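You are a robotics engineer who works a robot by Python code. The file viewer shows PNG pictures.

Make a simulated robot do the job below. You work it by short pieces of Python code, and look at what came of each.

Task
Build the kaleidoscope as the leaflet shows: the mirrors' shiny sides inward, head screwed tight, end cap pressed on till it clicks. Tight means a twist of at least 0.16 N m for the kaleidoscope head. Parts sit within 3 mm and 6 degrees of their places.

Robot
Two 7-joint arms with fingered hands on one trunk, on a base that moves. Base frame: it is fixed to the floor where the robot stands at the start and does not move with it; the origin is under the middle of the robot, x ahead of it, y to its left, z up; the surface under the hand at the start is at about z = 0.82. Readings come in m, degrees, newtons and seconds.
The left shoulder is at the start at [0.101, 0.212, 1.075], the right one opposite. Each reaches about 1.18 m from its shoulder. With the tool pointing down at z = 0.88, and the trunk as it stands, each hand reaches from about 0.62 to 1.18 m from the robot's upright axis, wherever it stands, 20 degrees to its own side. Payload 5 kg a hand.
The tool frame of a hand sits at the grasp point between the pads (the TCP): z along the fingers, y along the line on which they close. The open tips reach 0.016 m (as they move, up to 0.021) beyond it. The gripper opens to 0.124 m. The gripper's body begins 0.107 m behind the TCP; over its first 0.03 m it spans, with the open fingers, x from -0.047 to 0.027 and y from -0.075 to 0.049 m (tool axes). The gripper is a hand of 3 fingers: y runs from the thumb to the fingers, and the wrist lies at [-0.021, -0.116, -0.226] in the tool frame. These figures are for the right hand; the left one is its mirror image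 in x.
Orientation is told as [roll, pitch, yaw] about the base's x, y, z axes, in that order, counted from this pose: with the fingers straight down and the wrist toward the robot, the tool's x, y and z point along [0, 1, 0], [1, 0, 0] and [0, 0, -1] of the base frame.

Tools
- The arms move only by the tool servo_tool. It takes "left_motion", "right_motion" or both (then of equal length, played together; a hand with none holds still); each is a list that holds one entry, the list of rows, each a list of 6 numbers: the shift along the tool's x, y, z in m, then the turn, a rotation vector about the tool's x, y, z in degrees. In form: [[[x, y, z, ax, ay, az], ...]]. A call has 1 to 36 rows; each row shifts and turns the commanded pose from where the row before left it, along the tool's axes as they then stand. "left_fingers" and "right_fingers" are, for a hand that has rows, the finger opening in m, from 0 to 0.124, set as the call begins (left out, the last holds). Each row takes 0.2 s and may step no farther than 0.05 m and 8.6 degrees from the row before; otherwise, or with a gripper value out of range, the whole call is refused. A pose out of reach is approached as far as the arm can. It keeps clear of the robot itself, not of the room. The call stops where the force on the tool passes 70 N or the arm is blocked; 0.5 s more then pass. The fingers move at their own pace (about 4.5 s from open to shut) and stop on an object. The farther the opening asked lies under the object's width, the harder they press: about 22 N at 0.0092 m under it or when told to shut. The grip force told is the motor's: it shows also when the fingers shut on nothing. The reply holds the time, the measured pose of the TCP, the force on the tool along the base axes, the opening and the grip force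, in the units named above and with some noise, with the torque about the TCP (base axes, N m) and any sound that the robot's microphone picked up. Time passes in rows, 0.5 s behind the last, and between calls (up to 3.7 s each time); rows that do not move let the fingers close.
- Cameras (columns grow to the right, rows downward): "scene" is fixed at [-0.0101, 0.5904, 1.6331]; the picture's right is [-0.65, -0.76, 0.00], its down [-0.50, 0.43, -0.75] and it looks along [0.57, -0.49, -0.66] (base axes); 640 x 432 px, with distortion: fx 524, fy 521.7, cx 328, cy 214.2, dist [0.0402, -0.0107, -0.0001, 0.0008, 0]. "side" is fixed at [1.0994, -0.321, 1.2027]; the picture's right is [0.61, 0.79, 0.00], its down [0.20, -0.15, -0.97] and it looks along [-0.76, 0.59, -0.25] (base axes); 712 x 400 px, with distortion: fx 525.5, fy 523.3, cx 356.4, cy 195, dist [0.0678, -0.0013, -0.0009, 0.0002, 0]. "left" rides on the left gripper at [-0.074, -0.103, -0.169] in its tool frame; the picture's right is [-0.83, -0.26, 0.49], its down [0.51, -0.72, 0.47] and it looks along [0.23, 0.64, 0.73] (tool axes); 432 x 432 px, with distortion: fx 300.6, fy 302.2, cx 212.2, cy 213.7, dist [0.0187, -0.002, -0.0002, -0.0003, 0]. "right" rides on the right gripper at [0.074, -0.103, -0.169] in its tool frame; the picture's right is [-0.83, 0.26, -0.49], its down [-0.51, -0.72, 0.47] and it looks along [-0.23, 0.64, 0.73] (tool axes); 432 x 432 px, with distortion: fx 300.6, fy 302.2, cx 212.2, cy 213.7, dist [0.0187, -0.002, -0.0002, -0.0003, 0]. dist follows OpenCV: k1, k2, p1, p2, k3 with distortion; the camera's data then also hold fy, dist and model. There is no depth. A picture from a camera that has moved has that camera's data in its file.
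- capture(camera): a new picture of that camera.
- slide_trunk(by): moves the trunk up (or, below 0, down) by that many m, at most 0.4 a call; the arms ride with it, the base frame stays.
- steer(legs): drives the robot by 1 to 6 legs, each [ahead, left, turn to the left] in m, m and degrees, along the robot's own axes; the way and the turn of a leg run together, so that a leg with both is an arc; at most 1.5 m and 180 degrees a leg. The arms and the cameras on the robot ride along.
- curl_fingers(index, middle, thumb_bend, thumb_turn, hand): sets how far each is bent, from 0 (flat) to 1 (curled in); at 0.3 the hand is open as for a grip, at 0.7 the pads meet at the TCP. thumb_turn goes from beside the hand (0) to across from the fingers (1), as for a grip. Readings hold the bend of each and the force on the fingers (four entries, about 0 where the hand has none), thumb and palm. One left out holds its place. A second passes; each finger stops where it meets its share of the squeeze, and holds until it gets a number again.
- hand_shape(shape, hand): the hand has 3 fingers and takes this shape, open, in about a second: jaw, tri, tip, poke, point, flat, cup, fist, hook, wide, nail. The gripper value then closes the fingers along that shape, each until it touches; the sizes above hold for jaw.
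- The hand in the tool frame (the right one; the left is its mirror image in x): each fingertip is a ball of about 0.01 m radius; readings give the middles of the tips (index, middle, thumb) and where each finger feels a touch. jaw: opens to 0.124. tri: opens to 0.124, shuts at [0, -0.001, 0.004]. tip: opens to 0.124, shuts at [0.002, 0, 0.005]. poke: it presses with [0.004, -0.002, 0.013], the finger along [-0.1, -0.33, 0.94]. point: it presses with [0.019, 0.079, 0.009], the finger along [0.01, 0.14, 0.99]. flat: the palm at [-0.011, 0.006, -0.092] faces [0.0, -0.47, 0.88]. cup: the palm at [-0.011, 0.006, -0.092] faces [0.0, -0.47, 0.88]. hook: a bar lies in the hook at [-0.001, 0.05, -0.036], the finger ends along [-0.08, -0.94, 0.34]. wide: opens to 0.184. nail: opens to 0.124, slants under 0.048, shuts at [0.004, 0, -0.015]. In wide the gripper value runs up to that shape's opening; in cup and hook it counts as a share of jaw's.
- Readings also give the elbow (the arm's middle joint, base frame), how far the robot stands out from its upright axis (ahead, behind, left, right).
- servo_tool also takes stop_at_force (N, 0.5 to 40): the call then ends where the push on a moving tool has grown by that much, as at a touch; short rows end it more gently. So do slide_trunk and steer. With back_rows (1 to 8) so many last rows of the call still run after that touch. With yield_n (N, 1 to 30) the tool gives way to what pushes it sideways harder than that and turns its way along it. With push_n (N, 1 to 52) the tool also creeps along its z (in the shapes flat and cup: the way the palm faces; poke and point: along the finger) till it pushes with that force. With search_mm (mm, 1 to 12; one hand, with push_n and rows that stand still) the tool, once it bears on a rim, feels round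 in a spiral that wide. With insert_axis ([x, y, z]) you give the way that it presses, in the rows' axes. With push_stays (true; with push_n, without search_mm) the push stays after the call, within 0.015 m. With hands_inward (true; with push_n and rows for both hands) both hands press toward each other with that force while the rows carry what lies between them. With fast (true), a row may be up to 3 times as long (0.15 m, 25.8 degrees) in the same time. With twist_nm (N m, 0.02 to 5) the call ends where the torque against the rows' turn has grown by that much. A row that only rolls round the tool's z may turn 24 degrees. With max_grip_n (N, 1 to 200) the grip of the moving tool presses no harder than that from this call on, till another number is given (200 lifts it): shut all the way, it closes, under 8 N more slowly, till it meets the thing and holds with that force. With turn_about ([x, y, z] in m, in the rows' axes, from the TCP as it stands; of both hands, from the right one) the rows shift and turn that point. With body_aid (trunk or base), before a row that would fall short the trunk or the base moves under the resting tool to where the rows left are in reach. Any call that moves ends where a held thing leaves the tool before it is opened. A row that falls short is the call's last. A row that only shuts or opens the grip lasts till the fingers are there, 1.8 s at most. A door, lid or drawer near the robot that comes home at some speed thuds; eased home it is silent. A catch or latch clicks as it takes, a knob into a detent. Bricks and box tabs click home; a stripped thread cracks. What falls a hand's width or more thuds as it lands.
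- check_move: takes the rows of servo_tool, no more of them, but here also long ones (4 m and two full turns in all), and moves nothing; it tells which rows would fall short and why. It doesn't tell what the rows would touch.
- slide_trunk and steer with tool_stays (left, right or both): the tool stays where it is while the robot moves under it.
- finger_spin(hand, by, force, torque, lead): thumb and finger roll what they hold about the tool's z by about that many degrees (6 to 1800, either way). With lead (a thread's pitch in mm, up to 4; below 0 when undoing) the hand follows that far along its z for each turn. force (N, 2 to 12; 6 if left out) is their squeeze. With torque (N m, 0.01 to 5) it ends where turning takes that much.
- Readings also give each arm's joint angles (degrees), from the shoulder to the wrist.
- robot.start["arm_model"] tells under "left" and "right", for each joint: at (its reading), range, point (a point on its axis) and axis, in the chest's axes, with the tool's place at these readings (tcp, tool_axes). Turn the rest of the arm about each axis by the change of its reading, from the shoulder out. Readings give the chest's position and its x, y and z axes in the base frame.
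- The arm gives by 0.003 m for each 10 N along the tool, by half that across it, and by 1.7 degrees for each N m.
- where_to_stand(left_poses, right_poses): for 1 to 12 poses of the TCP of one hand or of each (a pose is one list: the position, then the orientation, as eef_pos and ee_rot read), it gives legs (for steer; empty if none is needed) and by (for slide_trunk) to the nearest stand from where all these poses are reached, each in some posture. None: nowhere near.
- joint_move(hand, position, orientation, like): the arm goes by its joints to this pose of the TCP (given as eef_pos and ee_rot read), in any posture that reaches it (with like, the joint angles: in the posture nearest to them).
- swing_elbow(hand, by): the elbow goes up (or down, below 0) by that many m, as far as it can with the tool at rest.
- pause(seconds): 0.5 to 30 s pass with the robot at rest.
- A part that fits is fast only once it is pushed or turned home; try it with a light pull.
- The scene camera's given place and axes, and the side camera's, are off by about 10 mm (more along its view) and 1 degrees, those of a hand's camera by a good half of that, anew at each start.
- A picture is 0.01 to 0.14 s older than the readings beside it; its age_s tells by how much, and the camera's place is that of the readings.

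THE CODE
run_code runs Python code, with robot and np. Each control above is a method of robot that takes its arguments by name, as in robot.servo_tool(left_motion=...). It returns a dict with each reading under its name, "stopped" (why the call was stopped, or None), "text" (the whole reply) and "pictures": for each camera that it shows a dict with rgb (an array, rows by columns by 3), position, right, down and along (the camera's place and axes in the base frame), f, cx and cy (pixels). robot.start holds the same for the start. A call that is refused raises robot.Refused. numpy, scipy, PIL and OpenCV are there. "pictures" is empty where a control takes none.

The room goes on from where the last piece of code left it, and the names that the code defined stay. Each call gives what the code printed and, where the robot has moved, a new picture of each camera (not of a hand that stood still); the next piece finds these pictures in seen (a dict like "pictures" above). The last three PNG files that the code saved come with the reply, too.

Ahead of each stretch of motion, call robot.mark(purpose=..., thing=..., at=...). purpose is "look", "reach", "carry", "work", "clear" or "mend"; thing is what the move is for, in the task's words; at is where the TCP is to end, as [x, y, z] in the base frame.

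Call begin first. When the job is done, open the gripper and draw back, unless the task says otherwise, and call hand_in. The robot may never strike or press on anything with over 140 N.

Request:
begin()

```text
The code runs in /workdir/runs/start0.
t: 0.0
left_eef_pos: [0.5328, 0.5564, 1.1256]
left_ee_rot: [-0.1, 0.0, 0.0]
left_contact_force: [0.8, -0.2, -0.5]
left_ft_torque: [-0.02, 0.01, 0.01]
left_finger_gap: 0.1236
left_grasp_force: 0.2
left_shape: jaw
left_bend: [0.3, 0.3, 0.3, 0.97]
left_finger forces: [0.0, 0.0, 0.1, 0.1, 0.0, 0.0]
left_fingertips: [[-0.0094, 0.0704, 0.0043], [0.0156, 0.0708, 0.0045], [-0.0008, -0.0717, 0.0021]]
left_joint angles: [37.2, 82.2, 45.1, 114.7, 87.8, -100.2, 19.4]
left_elbow: [0.1281, 0.6866, 1.0364]
right_eef_pos: [0.7515, -0.0138, 1.2012]
right_ee_rot: [0.0, 0.0, 0.0]
right_contact_force: [-0.4, -0.4, 0.3]
right_ft_torque: [-0.01, -0.03, -0.02]
right_finger_gap: 0.1237
right_grasp_force: 0.1
right_shape: jaw
right_bend: [0.3, 0.3, 0.3, 0.97]
right_finger forces: [0.0, 0.0, 0.0, 0.0, 0.1, 0.0]
right_fingertips: [[0.0092, 0.0715, 0.0043], [-0.0157, 0.0718, 0.0047], [0.0005, -0.0719, 0.0017]]
right_joint angles: [132.9, 22.3, -52.5, 97.1, 62.1, -115.2, 58.9]
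right_elbow: [0.5508, -0.3667, 1.1458]
trunk travel left (down, up): [-0.264, 0.3]
robot x, y, heading: [0.0015, -0.0041, 0.3]
stands out: [0.847, 0.299, 0.767, 0.459]
chest position: [0.086, 0.0005, 1.0876]
chest axes: [[0.8017, 0.0, -0.5977], [0.0, 1.0, 0.0], [0.5977, 0.0, 0.8017]]
at 0 s; pictures: scene, right, left, side
```

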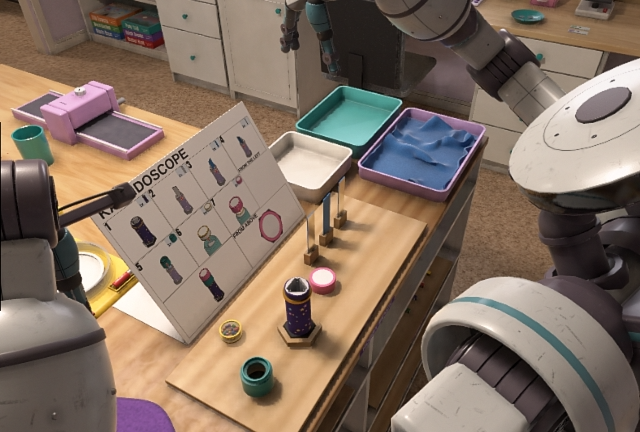

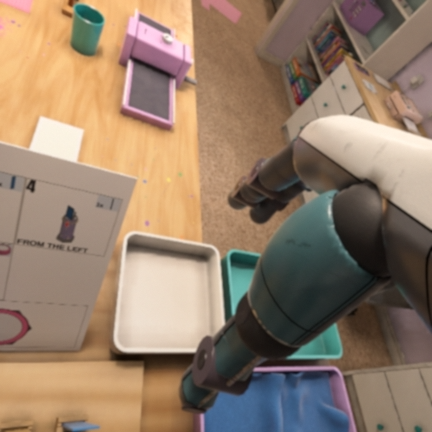

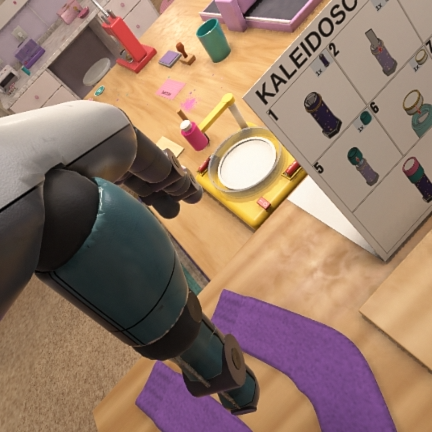

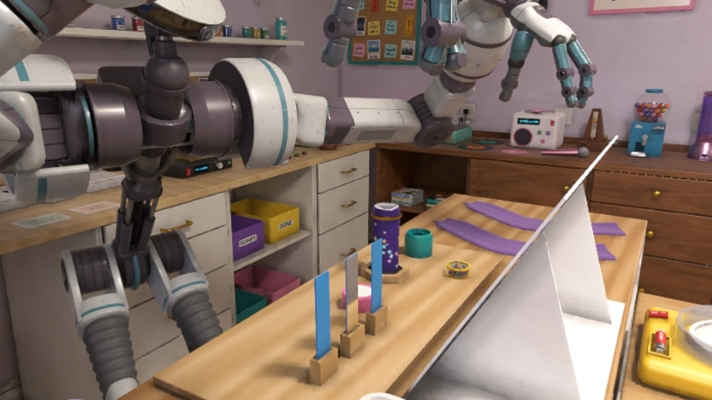

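```python
from PIL import Image
import cv2
print(robot.start.keys())
P=robot.start['pictures']
for k,v in P.items():
    print(k,{a:b for a,b in v.items() if a!='rgb'})
def crop(p,box,s,name):
    im=Image.fromarray(p['rgb'] if isinstance(p,dict) else p).crop(box)
    im=im.resize((int(im.width*s),int(im.height*s)),Image.BICUBIC); im.save(name); return im
crop(P['scene'],(85,95,315,350),4.5,'a.png')
crop(P['scene'],(200,170,380,410),5,'b.png')
crop(P['side'],(290,190,490,400),5,'c.png')
print(robot.start['arm_model'])
```

```text
dict_keys(['stopped', 'text', 't', 'left_eef_pos', 'left_ee_rot', 'left_contact_force', 'left_ft_torque', 'left_finger_gap', 'left_grasp_force', 'left_shape', 'left_bend', 'left_finger forces', 'left_fingertips', 'left_joint angles', 'left_elbow', 'right_eef_pos', 'right_ee_rot', 'right_contact_force', 'right_ft_torque', 'right_finger_gap', 'right_grasp_force', 'right_shape', 'right_bend', 'right_finger forces', 'right_fingertips', 'right_joint angles', 'right_elbow', 'trunk travel left (down, up)', 'robot x, y, heading', 'stands out', 'chest position', 'chest axes', 'pictures', 'arm_model'])
scene {'position': array([-0.0101,  0.5904,  1.6331]), 'right': array([-0.6537, -0.7567,  0.    ]), 'down': array([-0.4964,  0.4288, -0.7548]), 'along': array([ 0.5712, -0.4934, -0.6559]), 'f': 524.0, 'cx': 328.0, 'cy': 214.2, 'fy': 521.7, 'dist': array([ 0.0402, -0.0107, -0.0001,  0.0008,  0.    ]), 'model': 'radial', 'age_s': 0.084}
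right {'position': array([0.6484, 0.061 , 1.3709]), 'right': array([ 0.2619, -0.8302,  0.4921]), 'down': array([-0.7221, -0.5068, -0.4709]), 'along': array([ 0.6404, -0.232 , -0.7323]), 'f': 300.6, 'cx': 212.2, 'cy': 213.7, 'fy': 302.2, 'dist': array([ 0.0187, -0.002 , -0.0002, -0.0003,  0.    ]), 'model': 'radial', 'age_s': 0.103}
left {'position': array([0.4291, 0.4834, 1.2957]), 'right': array([-0.2613, -0.8301, -0.4926]), 'down': array([-0.7217,  0.5069, -0.4713]), 'along': array([ 0.6409,  0.2323, -0.7316]), 'f': 300.6, 'cx': 212.2, 'cy': 213.7, 'fy': 302.2, 'dist': array([ 0.0187, -0.002 , -0.0002, -0.0003,  0.    ]), 'model': 'radial', 'age_s': 0.099}
side {'position': array([ 1.0994, -0.321 ,  1.2027]), 'right': array([0.613 , 0.7901, 0.    ]), 'down': array([ 0.1997, -0.1549, -0.9675]), 'along': array([-0.7644,  0.5931, -0.2528]), 'f': 525.5, 'cx': 356.4, 'cy': 195.0, 'fy': 523.3, 'dist': array([ 0.0678, -0.0013, -0.0009,  0.0002,  0.    ]), 'model': 'radial', 'age_s': 0.113}
{'left': {'at': [37.24, 82.19, 45.12, 114.7, 87.75, -100.23, 19.37], 'range': [[-66.0, 170.0], [-23.0, 147.0], [-147.0, 147.0], [2.0, 144.0], [-164.0, 164.0], [-115.0, 115.0], [-172.0, 172.0]], 'point': [[0.02, 0.1279, 0.0], [0.02, 0.2117, 0.0], [0.0318, 0.3539, -0.0155], [0.0643, 0.6891, -0.0164], [0.0817, 0.6768, 0.1279], [0.1087, 0.5787, 0.4104], [0.1615, 0.5787, 0.395]], 'axis': [[0.0, -1.0, 0.0], [0.7961, 0.0, 0.6052], [-0.0822, -0.9907, 0.1082], [0.9872, -0.0959, -0.1277], [-0.09, 0.3265, -0.9409], [-0.0931, -0.9433, -0.3185], [-0.9598, 0.0, 0.2805]], 'slides': [False, False, False, False, False, False, False], 'tcp': [0.3364, 0.5574, 0.2988], 'tool_axes': [[0.0001, 1.0, 0.0001], [0.8017, -0.0001, 0.5978], [0.5978, 0.0001, -0.8017]]}, 'right': {'at': [132.92, 22.33, -52.46, 97.09, 62.06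, -115.17, 58.9], 'range': [[-66.0, 170.0], [-23.0, 147.0], [-147.0, 147.0], [2.0, 144.0], [-164.0, 164.0], [-115.0, 115.0], [-172.0, 172.0]], 'point': [[0.02, -0.128, 0.0], [0.02, -0.2117, 0.0], [0.1172, -0.2663, 0.0904], [0.3371, -0.3672, 0.3247], [0.3213, -0.268, 0.4304], [0.2383, -0.0354, 0.6012], [0.2911, -0.0354, 0.5857]], 'axis': [[0.0, -1.0, 0.0], [0.6809, 0.0, -0.7323], [0.6774, -0.38, 0.6299], [-0.7095, -0.5636, 0.423], [-0.2764, 0.7748, 0.5686], [0.2402, -0.5172, 0.8215], [0.9598, -0.0003, -0.2809]], 'slides': [False, False, False, False, False, False, False], 'tcp': [0.4659, -0.014, 0.4895], 'tool_axes': [[0.0005, 1.0, 0.0006], [0.8019, -0.0008, 0.5975], [0.5975, 0.0002, -0.8019]]}}
at 0 s; pictures: a.png, b.png, c.png
```

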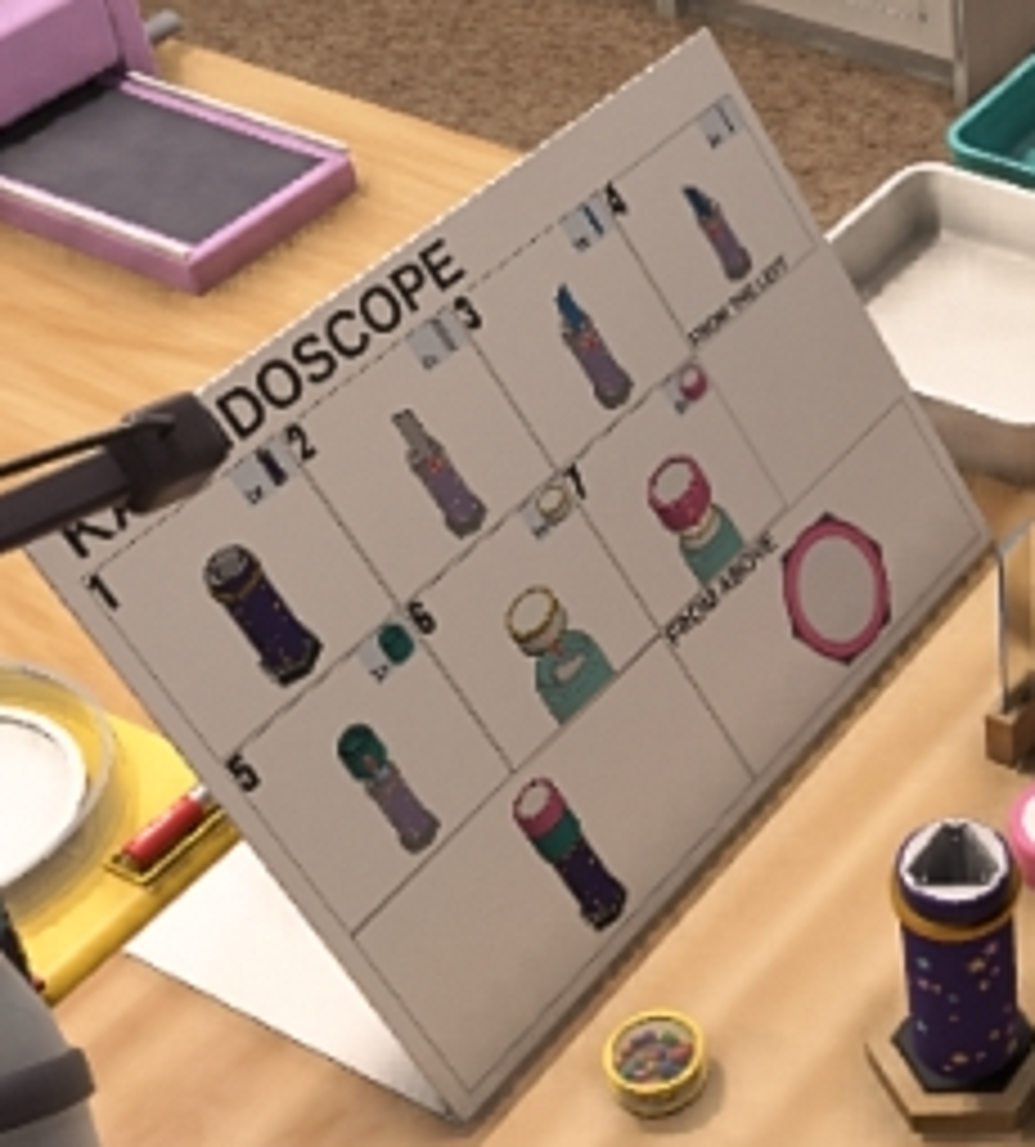

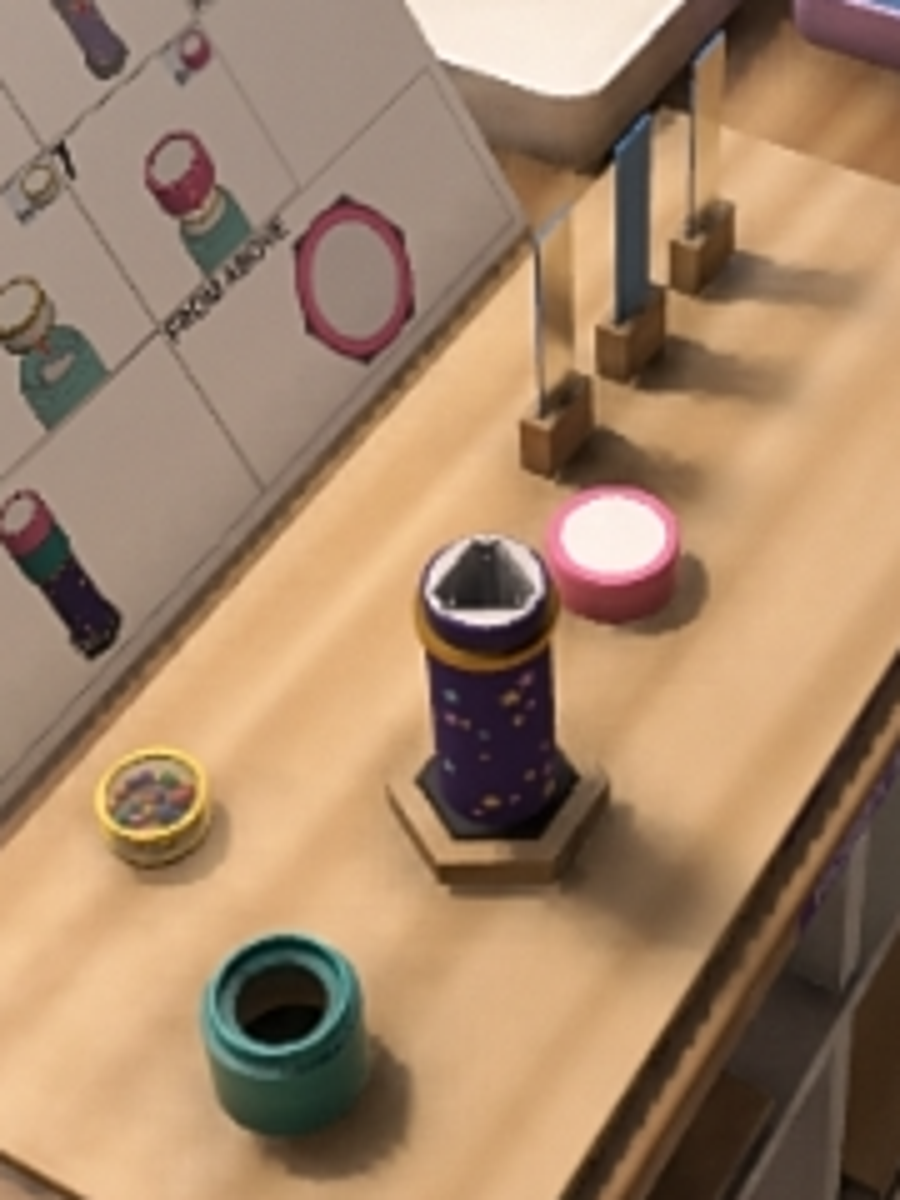

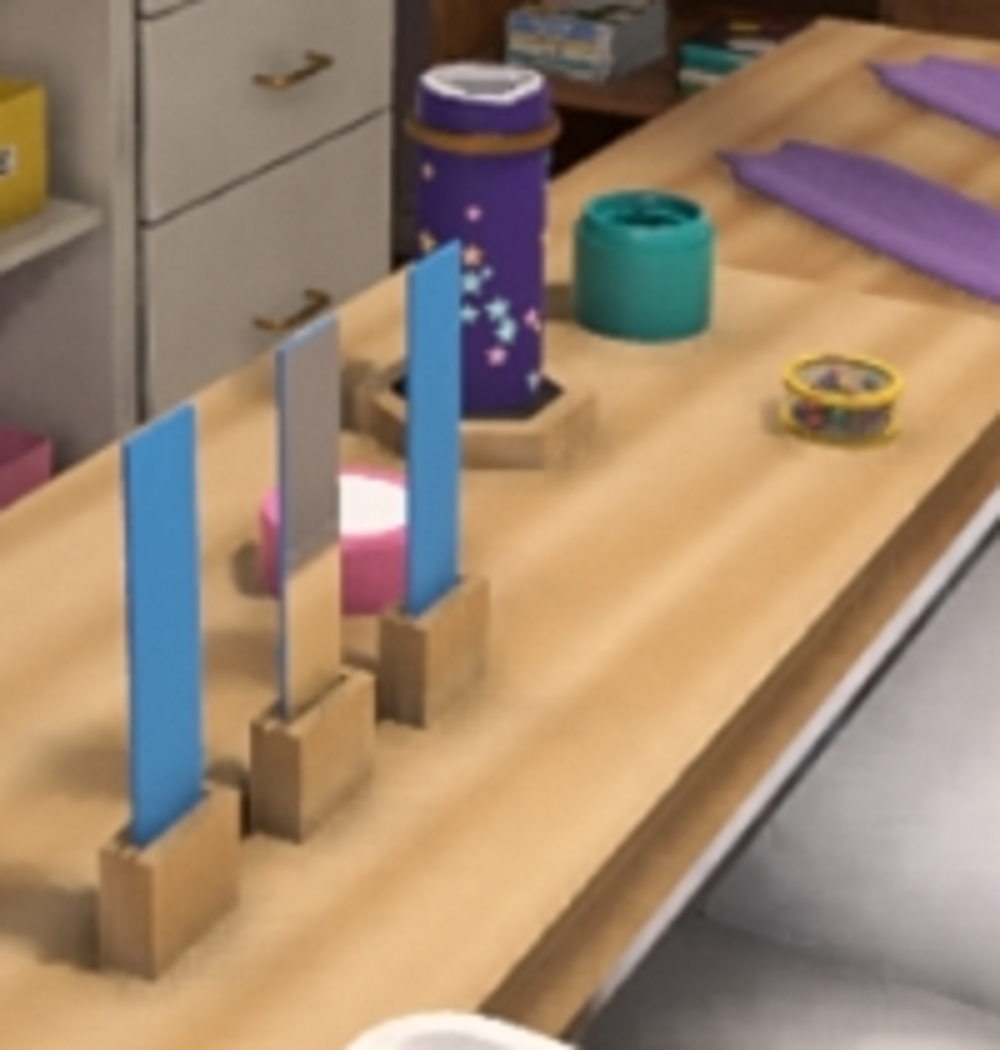

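```python
from scipy.spatial.transform import Rotation as Rot
def cap(c,n=1):
    acc=None
    for i in range(n):
        r=robot.capture(camera=c); p=r['pictures'][c]
        acc=p['rgb'].astype(float) if acc is None else acc+p['rgb']
    p=dict(p); p['flt']=acc/n; p['rgb']=np.clip(acc/n+.5,0,255).astype(np.uint8); return p
def KR(p):
    K=np.array([[p['f'],0,p['cx']],[0,p['fy'],p['cy']],[0,0,1]]); R=np.array([p['right'],p['down'],p['along']])
    u,s,vt=np.linalg.svd(R); return K,u@vt
def ray(p,uv):
    K,R=KR(p); x=cv2.undistortPoints(np.array([[uv]],float),K,np.array(p['dist']))[0,0]
    d=R.T@np.array([x[0],x[1],1]); return np.array(p['position']),d/np.linalg.norm(d)
def proj(p,X):
    K,R=KR(p); X=np.atleast_2d(X).astype(float); Xc=(X-p['position'])@R.T
    return cv2.projectPoints(Xc,np.zeros(3),np.zeros(3),K,np.array(p['dist']))[0][:,0]
def onz(p,uv,z):
    o,d=ray(p,uv); return o+d*(z-o[2])/d[2]
def tri(*obs):
    A=np.zeros((3,3));b=np.zeros(3);rs=[ray(p,uv) for p,uv in obs]
    for o,d in rs:
        M=np.eye(3)-np.outer(d,d);A+=M;b+=M@o
    X=np.linalg.solve(A,b); return X,[np.linalg.norm(np.cross(X-o,d)) for o,d in rs]
np.set_printoptions(precision=4,suppress=True,linewidth=160)
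r=robot.capture(camera='scene'); print(r.keys(), r.get('t'))
S0=cap('scene',12);D0=cap('side',12);L0=cap('left',8);R0=cap('right',8)
print(robot.capture(camera='scene')['text'])
def rect(p,src,size,name):
    H=cv2.getPerspectiveTransform(np.float32(src),np.float32([[0,0],[size[0],0],[size[0],size[1]],[0,size[1]]]))
    o=cv2.warpPerspective(p['rgb'],H,size,flags=cv2.INTER_CUBIC); Image.fromarray(np.clip(o*1.5,0,255).astype(np.uint8)).save(name)
rect(S0,[(86,211),(242,101),(306,215),(188,344)],(1400,1000),'a.png')
crop(L0,(240,0,432,260),4.5,'b.png')
crop(R0,(0,130,150,432),4,'c.png')
```

```text
dict_keys(['stopped', 'text', 'taken', 'pictures']) None
taken
at 0 s; pictures: a.png, b.png, c.png
```

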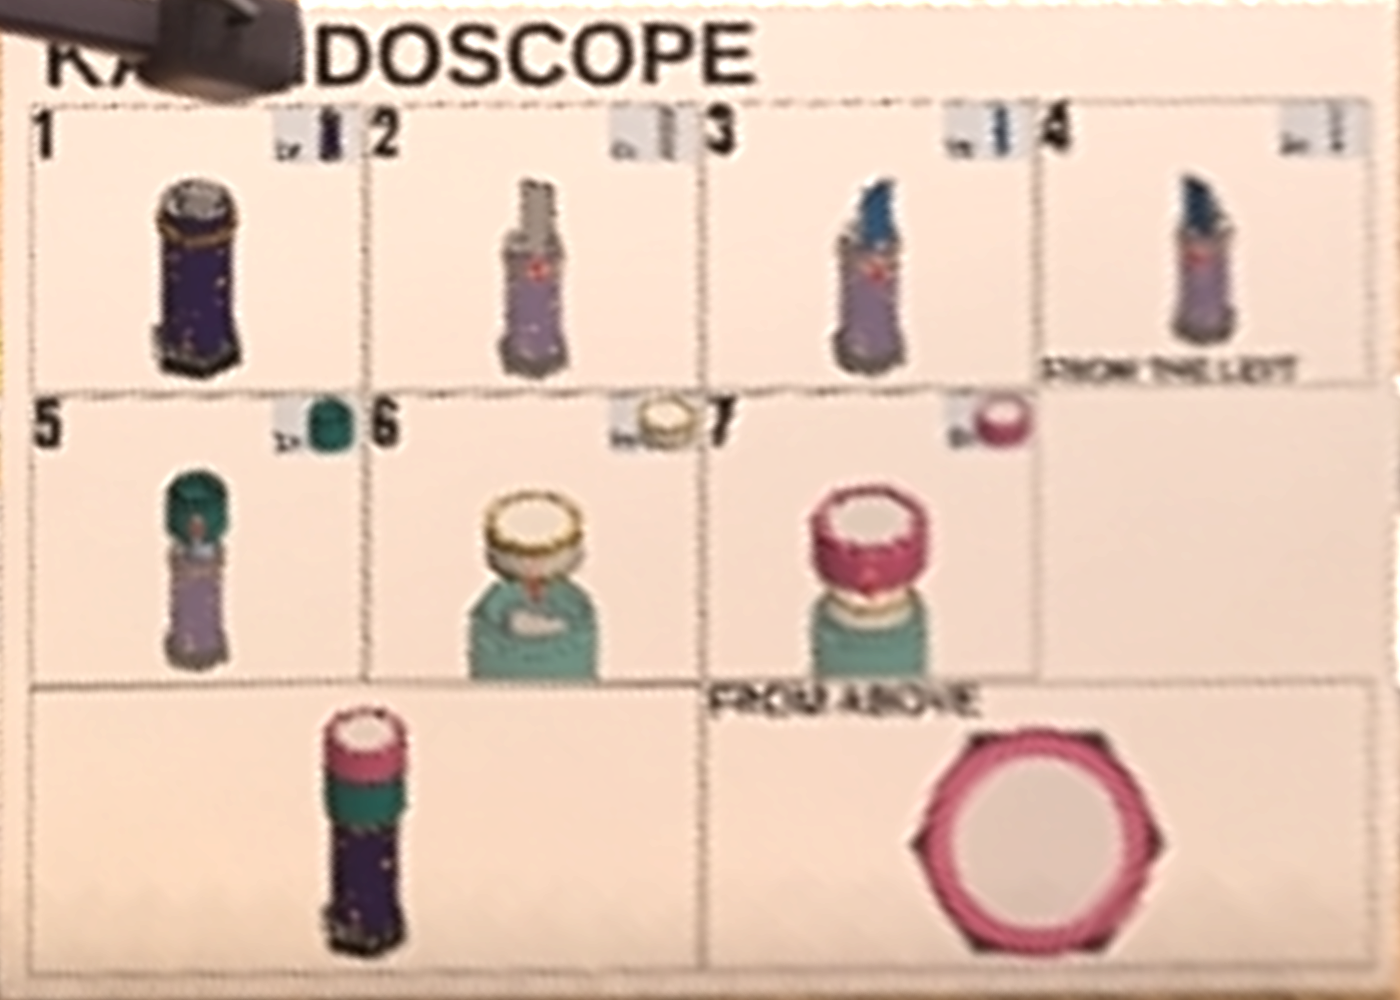

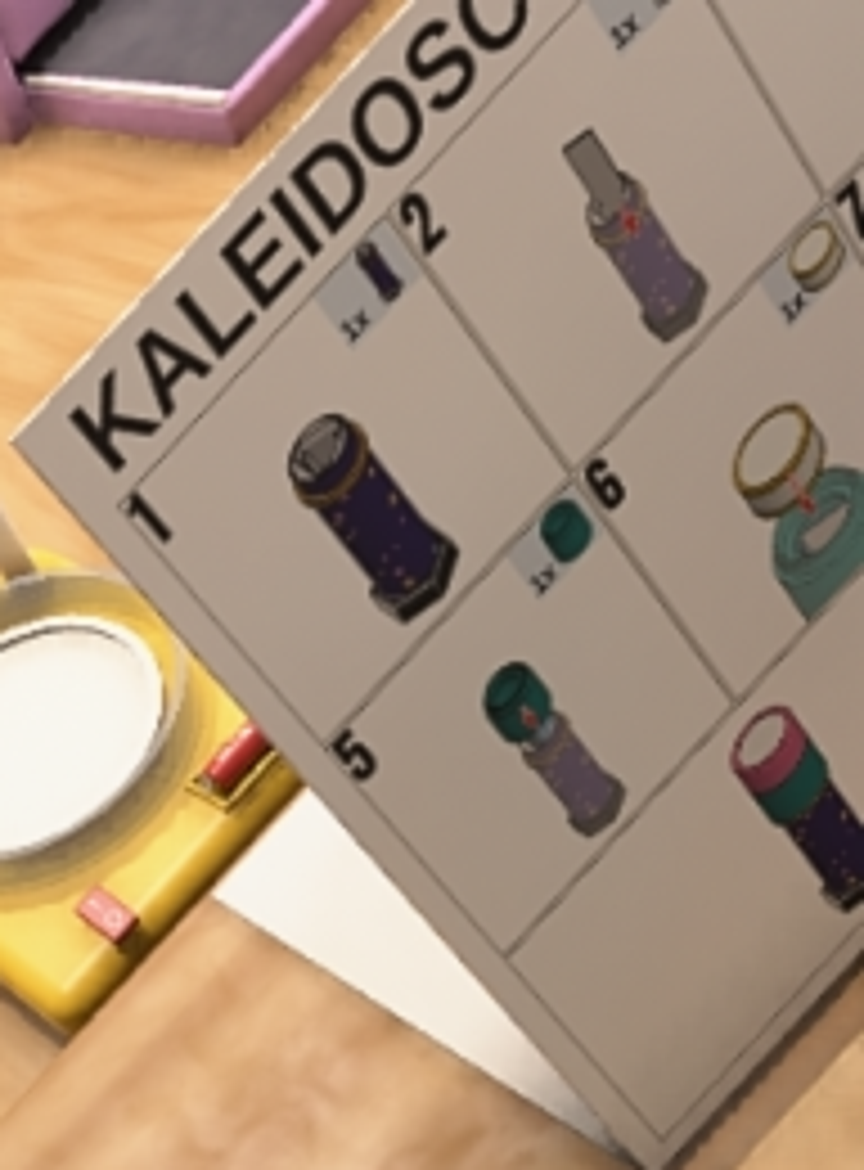

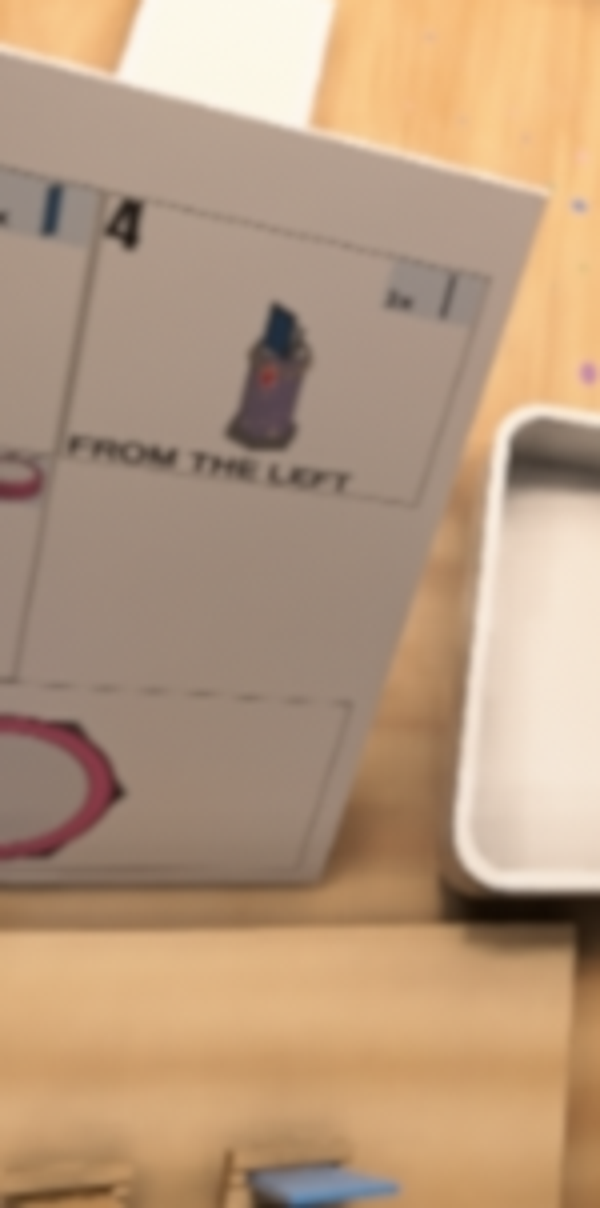

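```python
from PIL import ImageDraw
def zoom(p,box,s,name,step=10,pts=None,lines=None,gain=1.0,gamma=1.0):
    a=p['rgb'] if isinstance(p,dict) else p
    x0,y0,x1,y1=box
    M=np.array([[s,0,-x0*s],[0,s,-y0*s]],float)
    o=cv2.warpAffine(a,M,(int((x1-x0)*s),int((y1-y0)*s)),flags=cv2.INTER_CUBIC)
    o=np.clip(255*(o/255.*gain)**gamma,0,255).astype(np.uint8)
    im=Image.fromarray(o);d=ImageDraw.Draw(im)
    if step:
        for x in range(int(np.ceil(x0/step)*step),int(x1),step):
            d.line([((x-x0)*s,0),((x-x0)*s,8)],fill=(255,255,0)); d.text(((x-x0)*s+2,8),str(x),fill=(255,255,0))
        for y in range(int(np.ceil(y0/step)*step),int(y1),step):
            d.line([(0,(y-y0)*s),(8,(y-y0)*s)],fill=(255,255,0)); d.text((10,(y-y0)*s-5),str(y),fill=(255,255,0))
    if pts is not None:
        for u,v in pts:
            X,Y=(u-x0)*s,(v-y0)*s; d.ellipse([X-2,Y-2,X+2,Y+2],fill=(255,0,0))
    if lines is not None:
        cols=[(255,0,0),(0,255,0),(0,255,255),(255,0,255),(255,255,0)]
        for i,l in enumerate(lines):
            d.line([((u-x0)*s,(v-y0)*s) for u,v in l],fill=cols[i%5])
    if name: im.save(name)
    return im
zoom(S0,(290,170,360,270),12,'a.png')
zoom(D0,(300,230,400,390),8,'b.png')
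zoom(S0,(270,265,340,355),13,'c.png')
print(np.std(S0['flt']-P['scene']['rgb']))
```

```text
0.7966584908095459
at 0 s; pictures: a.png, b.png, c.png
```

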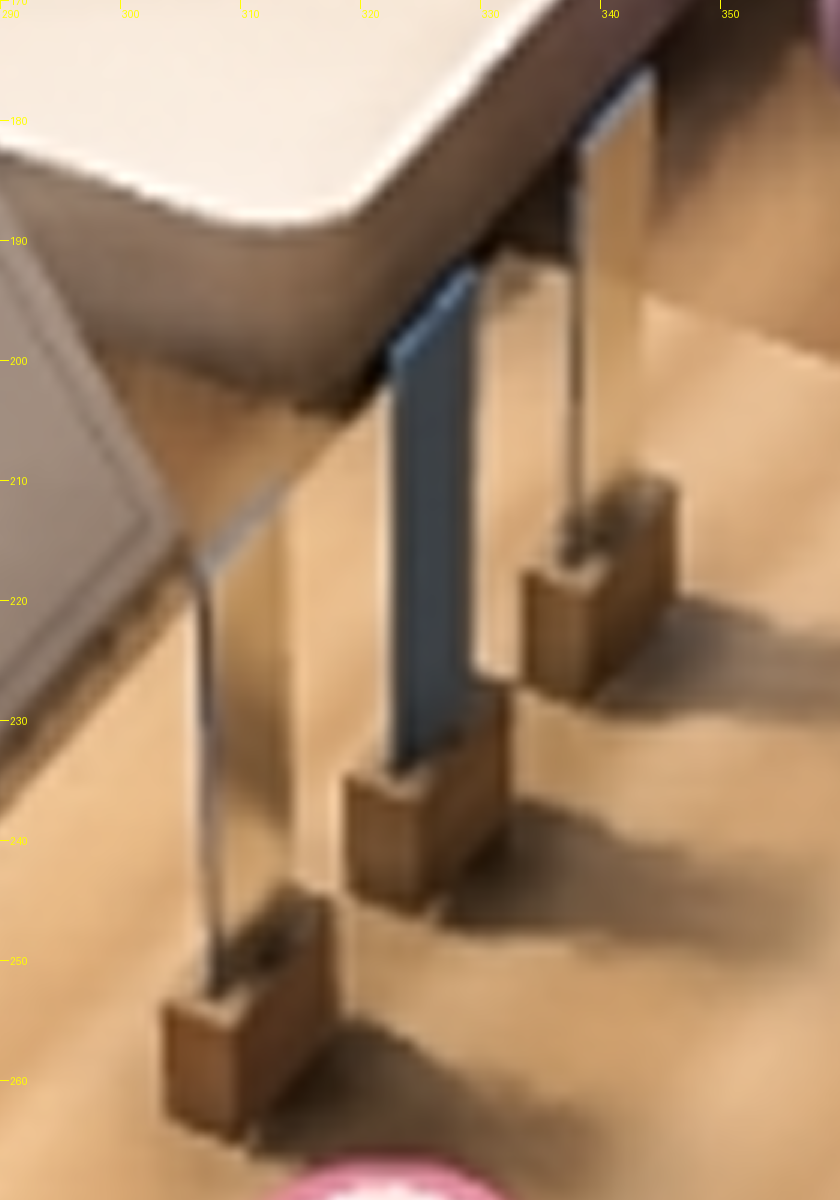

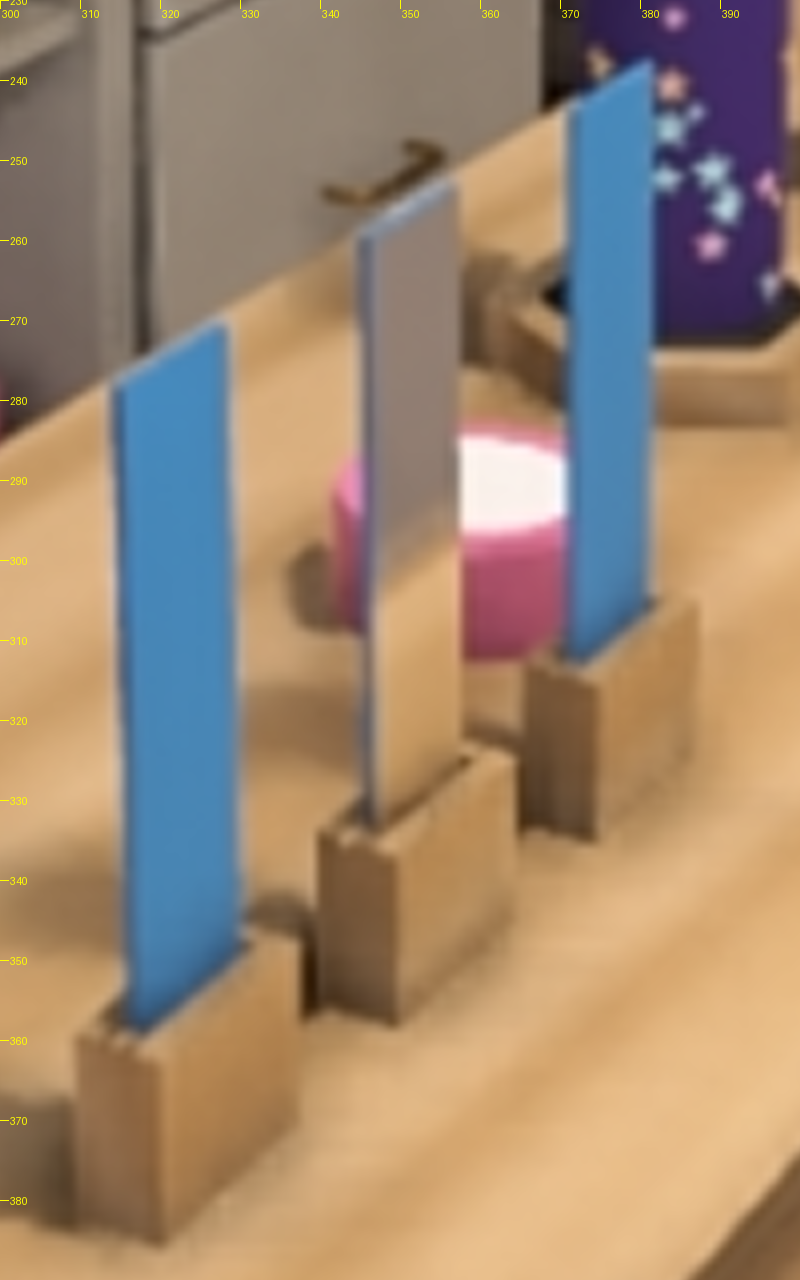

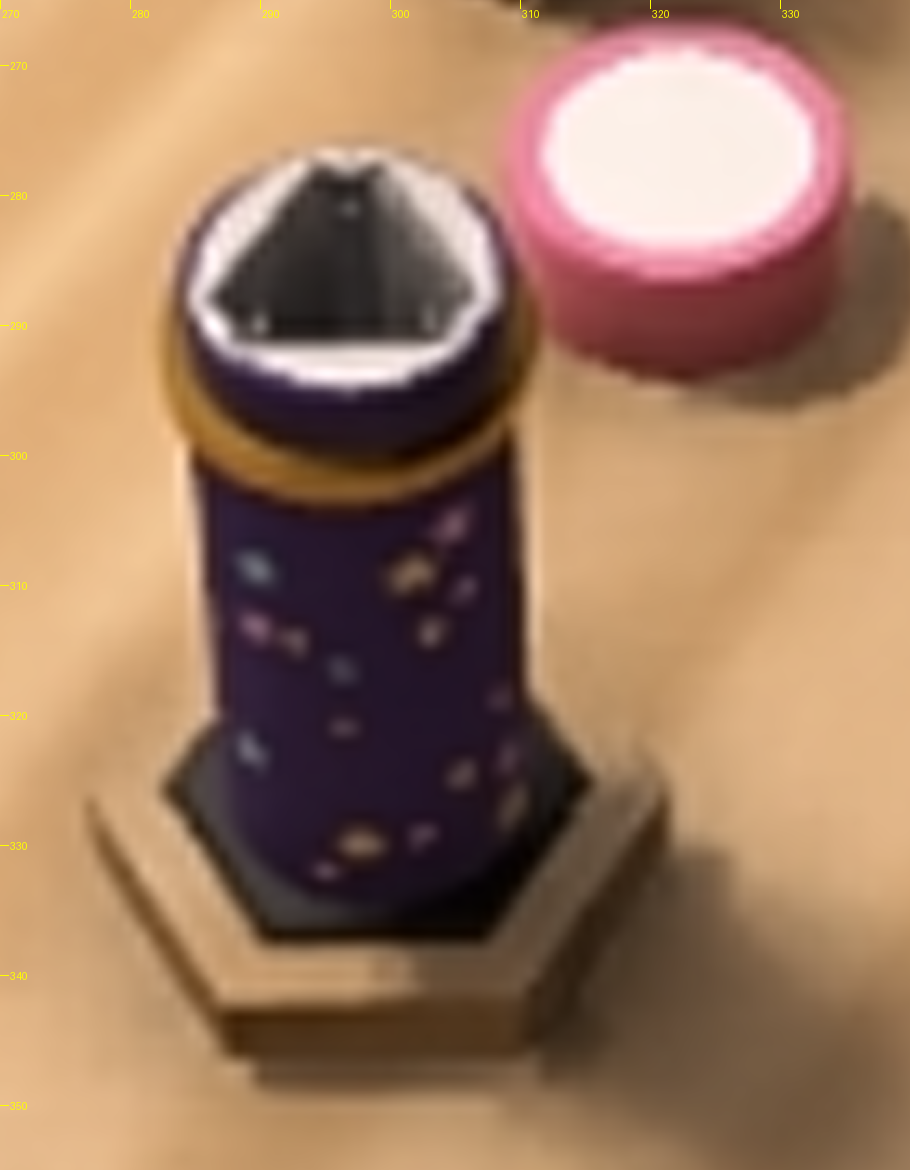

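```python
def sa(x,y): return (290+x/12,170+y/12)
def sb(x,y): return (300+x/8,230+y/8)
pairs={
'A_near':(sa(203,572),sb(651,60)), 'A_far':(sa(287,480),sb(570,106)),
'B_near':(sa(394,361),sb(455,178)), 'B_far':(sa(475,268),sb(365,233)),
'C_near':(sa(582,150),sb(226,320)), 'C_far':(sa(655,66),sb(117,384)),
'tubetop':((296.5,285.6),(290+482/5,190+82/5)),
'captop':((322.2,276.5),(361,290.5)),
'headtop':((200+284/5,170+995/5),(290+644/5,190+210/5)),
'celltop':((200+152/5,170+795/5),(290+843/5,190+377/5)),
}
for k,(a,b) in pairs.items():
    print(k,*tri((S0,a),(D0,b)))
zoom(D0,(355,195,480,290),9,'a.png')
zoom(S0,(210,310,285,405),12,'b.png')
```

```text
A_near [0.5874 0.1235 0.9659] [np.float64(0.0033575339515394906), np.float64(0.003357533951539467)]
A_far [0.5964 0.0984 0.9657] [np.float64(0.0034426448857760405), np.float64(0.0034426448857761698)]
B_near [0.6094 0.0643 0.9648] [np.float64(0.003488511611068563), np.float64(0.0034885116110685566)]
B_far [0.6197 0.0382 0.965 ] [np.float64(0.002900191803102784), np.float64(0.00290019180310268)]
C_near [0.6334 0.0024 0.9645] [np.float64(0.0023820102589474333), np.float64(0.002382010258947494)]
C_far [ 0.6432 -0.0233  0.9648] [np.float64(0.002074364275014007), np.float64(0.0020743642750140684)]
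tubetop [0.4653 0.242  0.9622] [np.float64(0.0059385936970886765), np.float64(0.005938593697088634)]
captop [0.5253 0.138  0.8604] [np.float64(0.0037938533966336806), np.float64(0.0037938533966336606)]
headtop [0.424  0.3606 0.8818] [np.float64(0.005767084104830836), np.float64(0.005767084104830931)]
celltop [0.5387 0.3427 0.8554] [np.float64(0.004397928969947068), np.float64(0.0043979289699470495)]
at 0 s; pictures: a.png, b.png
```

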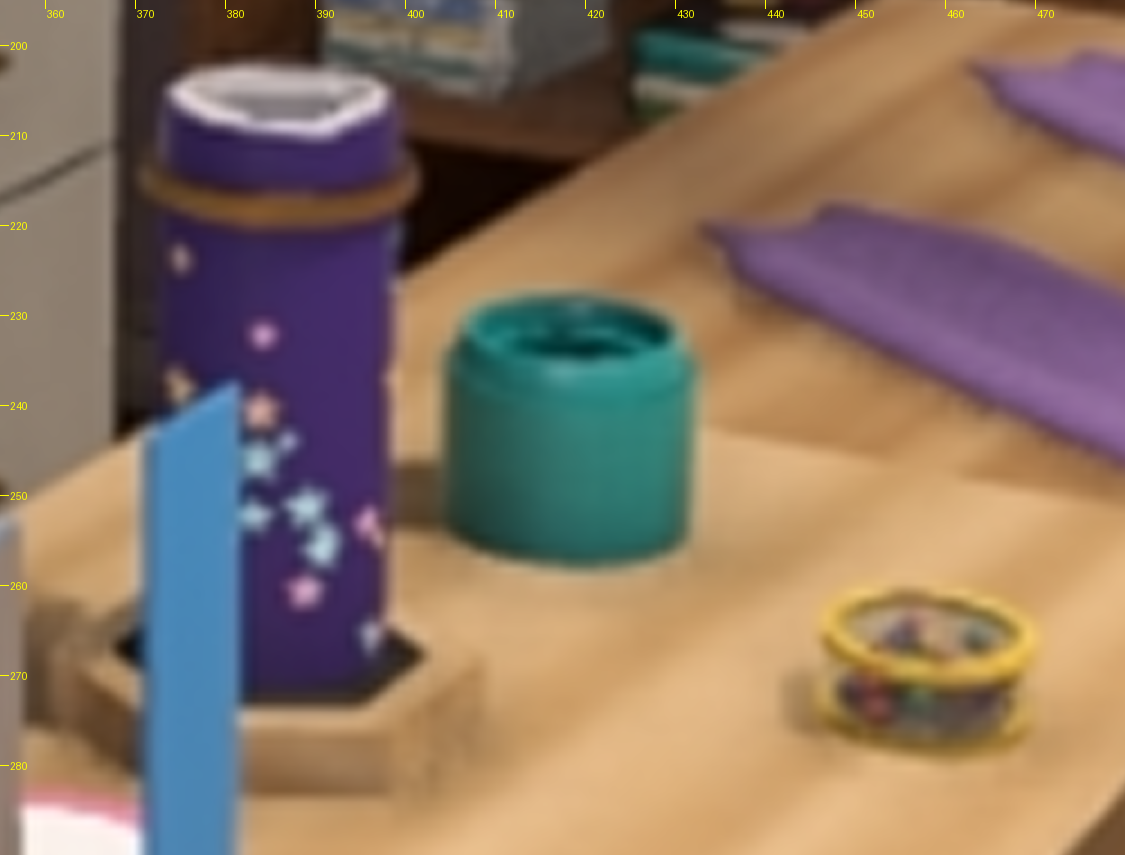

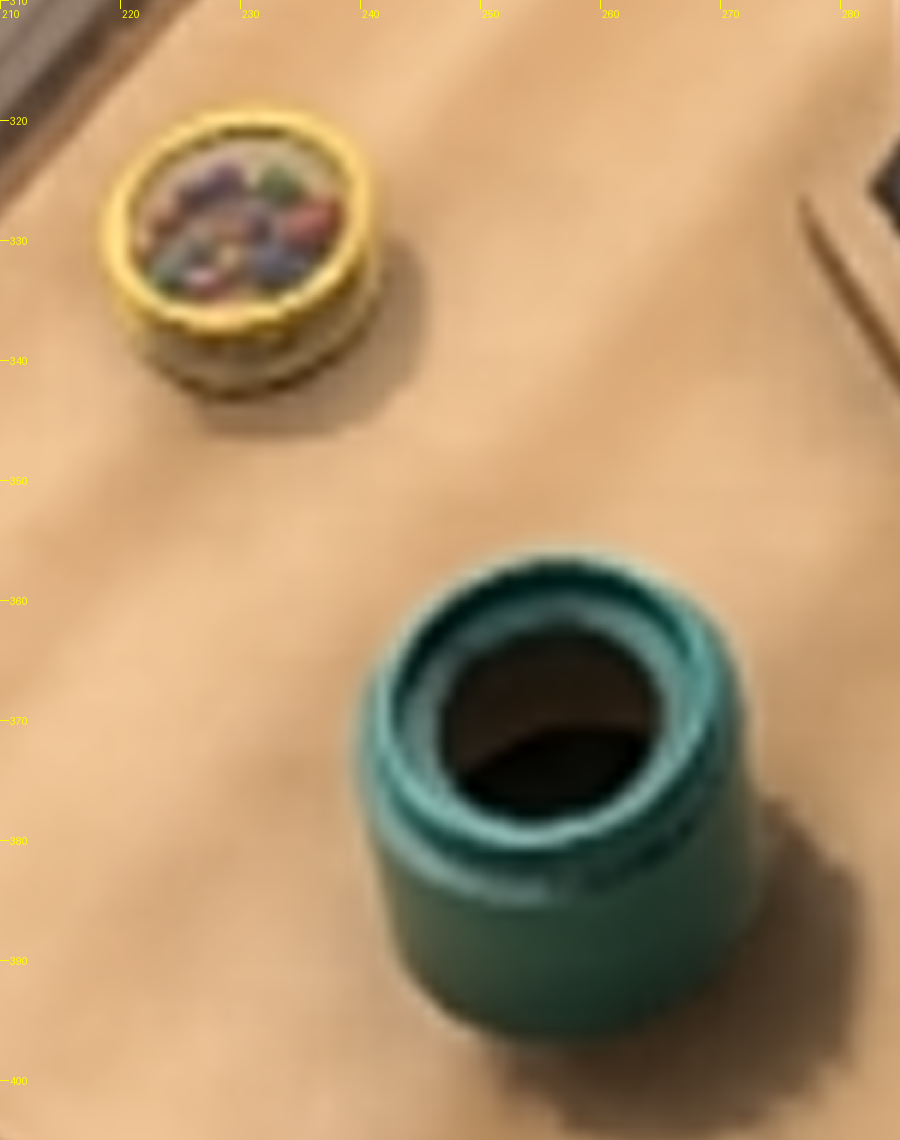

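```python
R00=np.array([[0,1,0],[1,0,0],[0,0,-1]],float).T
def Rt(rpy): return Rot.from_euler('xyz',rpy,degrees=True).as_matrix()@R00
def rpy(R): return Rot.from_matrix(R@R00.T).as_euler('xyz',degrees=True)
T=[0.465,0.242]
rp=[[0.592,0.111,0.955,0,0,21],[0.615,0.051,0.955,0,0,21],[0.638,-0.01,0.955,0,0,21],[0.592,0.111,1.11,0,0,21]]+[[*T,z,0,0,y] for y in (21,81,141) for z in (0.98,1.11)]
print(robot.where_to_stand(right_poses=rp)['text'])
lp=[[0.424,0.36,0.86,0,0,0],[0.539,0.343,0.84,0,0,0]]+[[*T,z,0,0,y] for y in (40,0,-60,-120) for z in (0.97,1.05)]
print(robot.where_to_stand(left_poses=lp)['text'])
print(robot.where_to_stand(left_poses=lp,right_poses=rp)['text'])
print('leaflet', tri((S0,(242,101)),(R0,(137,178))), tri((S0,(306,215)),(R0,(80,350.5))), tri((S0,(188,344)),(L0,(385,261))), tri((D0,(617,137)),(L0,(242.5,97.5))))
print('board', tri((S0,(166,382)),(L0,(359,310))), tri((S0,(332,190.5)),(R0,(144,361.5))), tri((S0,(427,223)),(D0,(153,377))))
```

```text
legs: []
by: 0.0
legs: [[-0.075, -0.075, 0.0]]
by: 0.0
legs: [[-0.075, -0.075, 0.0]]
by: 0.0
leaflet (array([0.8824, 0.0706, 1.0793]), [np.float64(0.0060090539494711045), np.float64(0.006009053949470849)]) (array([0.745 , 0.0115, 0.8051]), [np.float64(0.002613184522649165), np.float64(0.0026131845226491225)]) (array([0.5993, 0.4092, 0.8077]), [np.float64(0.0008716220706647285), np.float64(0.0008716220706648104)]) (array([0.7194, 0.4657, 1.092 ]), [np.float64(0.007302385326654177), np.float64(0.007302385326654187)])
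board (array([0.552 , 0.4779, 0.8116]), [np.float64(0.0011188576166686738), np.float64(0.0011188576166686825)]) (array([ 0.7668, -0.0918,  0.8137]), [np.float64(0.001722413855023395), np.float64(0.0017224138550232491)]) (array([ 0.5152, -0.167 ,  0.8328]), [np.float64(0.004002546329911796), np.float64(0.004002546329911778)])
at 0 s; pictures: scene, side
```

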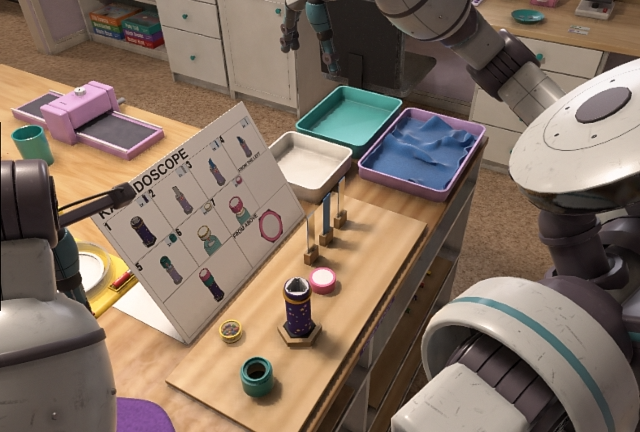

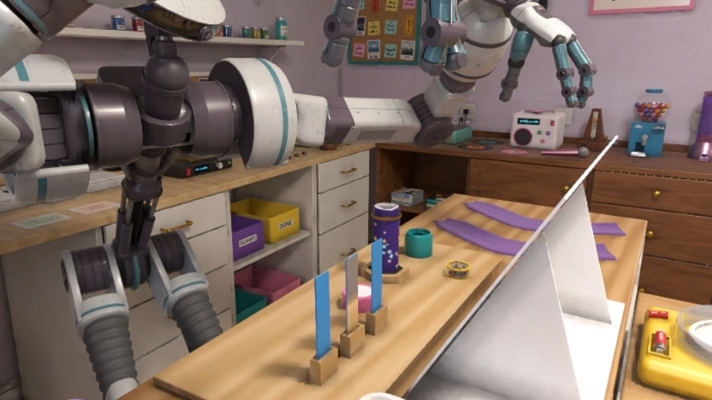

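```python
st=robot.start
CMD={'left':[np.array(st['left_eef_pos']),Rt([0,0,0])],'right':[np.array(st['right_eef_pos']),Rt([0,0,0])]}
def relrow(p0,R0_,p1,R1):
    return list(R0_.T@(np.array(p1)-p0))+list(Rot.from_matrix(R0_.T@R1).as_rotvec(degrees=True))
def chk(h,poses):
    p,R=CMD[h];rows=[]
    for q in poses:
        p1,R1=np.array(q[:3]),Rt(q[3:]);rows.append([float(x) for x in relrow(p,R,p1,R1)]);p,R=p1,R1
    r=robot.check_move(**{h+'_motion':[rows]});print(r['text']);return r
A=[0.592,0.111];B=[0.615,0.051];C=[0.638,-0.01]
chk('right',[[*A,1.02,0,0,21],[*A,0.94,0,0,21],[*A,1.1,0,0,21],[*T,1.1,0,0,21],[*T,0.97,0,0,21]])
chk('right',[[*B,1.02,0,0,21],[*B,0.94,0,0,21],[*B,1.1,0,0,21],[*T,1.1,0,0,81],[*T,0.97,0,0,81]])
chk('right',[[*C,1.02,0,0,21],[*C,0.94,0,0,21],[*C,1.1,0,0,21],[*T,1.1,0,0,141],[*T,0.97,0,0,141]])
chk('left',[[0.424,0.36,1.0,0,0,0],[0.424,0.36,0.85,0,0,0],[0.424,0.36,1.03,0,0,0],[*T,1.03,0,0,0],[*T,0.97,0,0,0],[*T,0.97,0,0,-90],[*T,0.97,0,0,-150]])
AM=st['arm_model']
def fk(h,q,chest=None,all_=False):
    m=AM[h];R=np.eye(3);t=np.zeros(3);pts=[]
    for i in range(7):
        ax=np.array(m['axis'][i]);ax=ax/np.linalg.norm(ax);pt=np.array(m['point'][i])
        pts.append(R@pt+t)
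        Ri=cv2.Rodrigues(ax*np.radians(q[i]-m['at'][i]))[0];ti=pt-Ri@pt
        t=R@ti+t;R=R@Ri
    p=R@np.array(m['tcp'])+t;Rw=R@np.array(m['tool_axes']).T
    cp,cR=chest if chest else (np.array(st['chest position']),np.array(st['chest axes']).T)
    if all_: return [cp+cR@x for x in pts]
    return cp+cR@p,cR@Rw
print(fk('right',st['right_joint angles']),fk('right',st['right_joint angles'],all_=True))
```

```text
every row is in reach
right fingertips at the last pose, as now bent (base frame): [[0.528, 0.276, 0.966], [0.538, 0.253, 0.965], [0.398, 0.216, 0.968]]
every row is in reach
right fingertips at the last pose, as now bent (base frame): [[0.467, 0.314, 0.966], [0.492, 0.311, 0.965], [0.454, 0.171, 0.968]]
every row is in reach
right fingertips at the last pose, as now bent (base frame): [[0.404, 0.28, 0.966], [0.419, 0.3, 0.965], [0.521, 0.197, 0.968]]
left hand would fall short: row 1, 2, 3, 4, 5, 6 (row 1: joint 4 at its end (1 is at the shoulder); short by 0.052 m and 0.0 degrees; another posture of the arm reaches the last pose; with body_aid the robot looks for a place from which the rows are in reach)
left fingertips at the last pose, as now bent (base frame): [[0.4, 0.215, 0.966], [0.412, 0.194, 0.965], [0.528, 0.279, 0.968]]
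(array([ 0.7518, -0.0131,  1.2009]), array([[ 0.    ,  1.    , -0.0016],
       [ 1.    , -0.0001, -0.0008],
       [-0.0008, -0.0016, -1.    ]])) [array([ 0.102 , -0.1275,  1.0756]), array([ 0.102 , -0.2112,  1.0756]), array([ 0.234 , -0.2657,  1.09  ]), array([ 0.5504, -0.3664,  1.1463]), array([ 0.6009, -0.2671,  1.2403]), array([ 0.6364, -0.0344,  1.4267]), array([ 0.6695, -0.0344,  1.3827])]
at 0 s; pictures: scene, side
```

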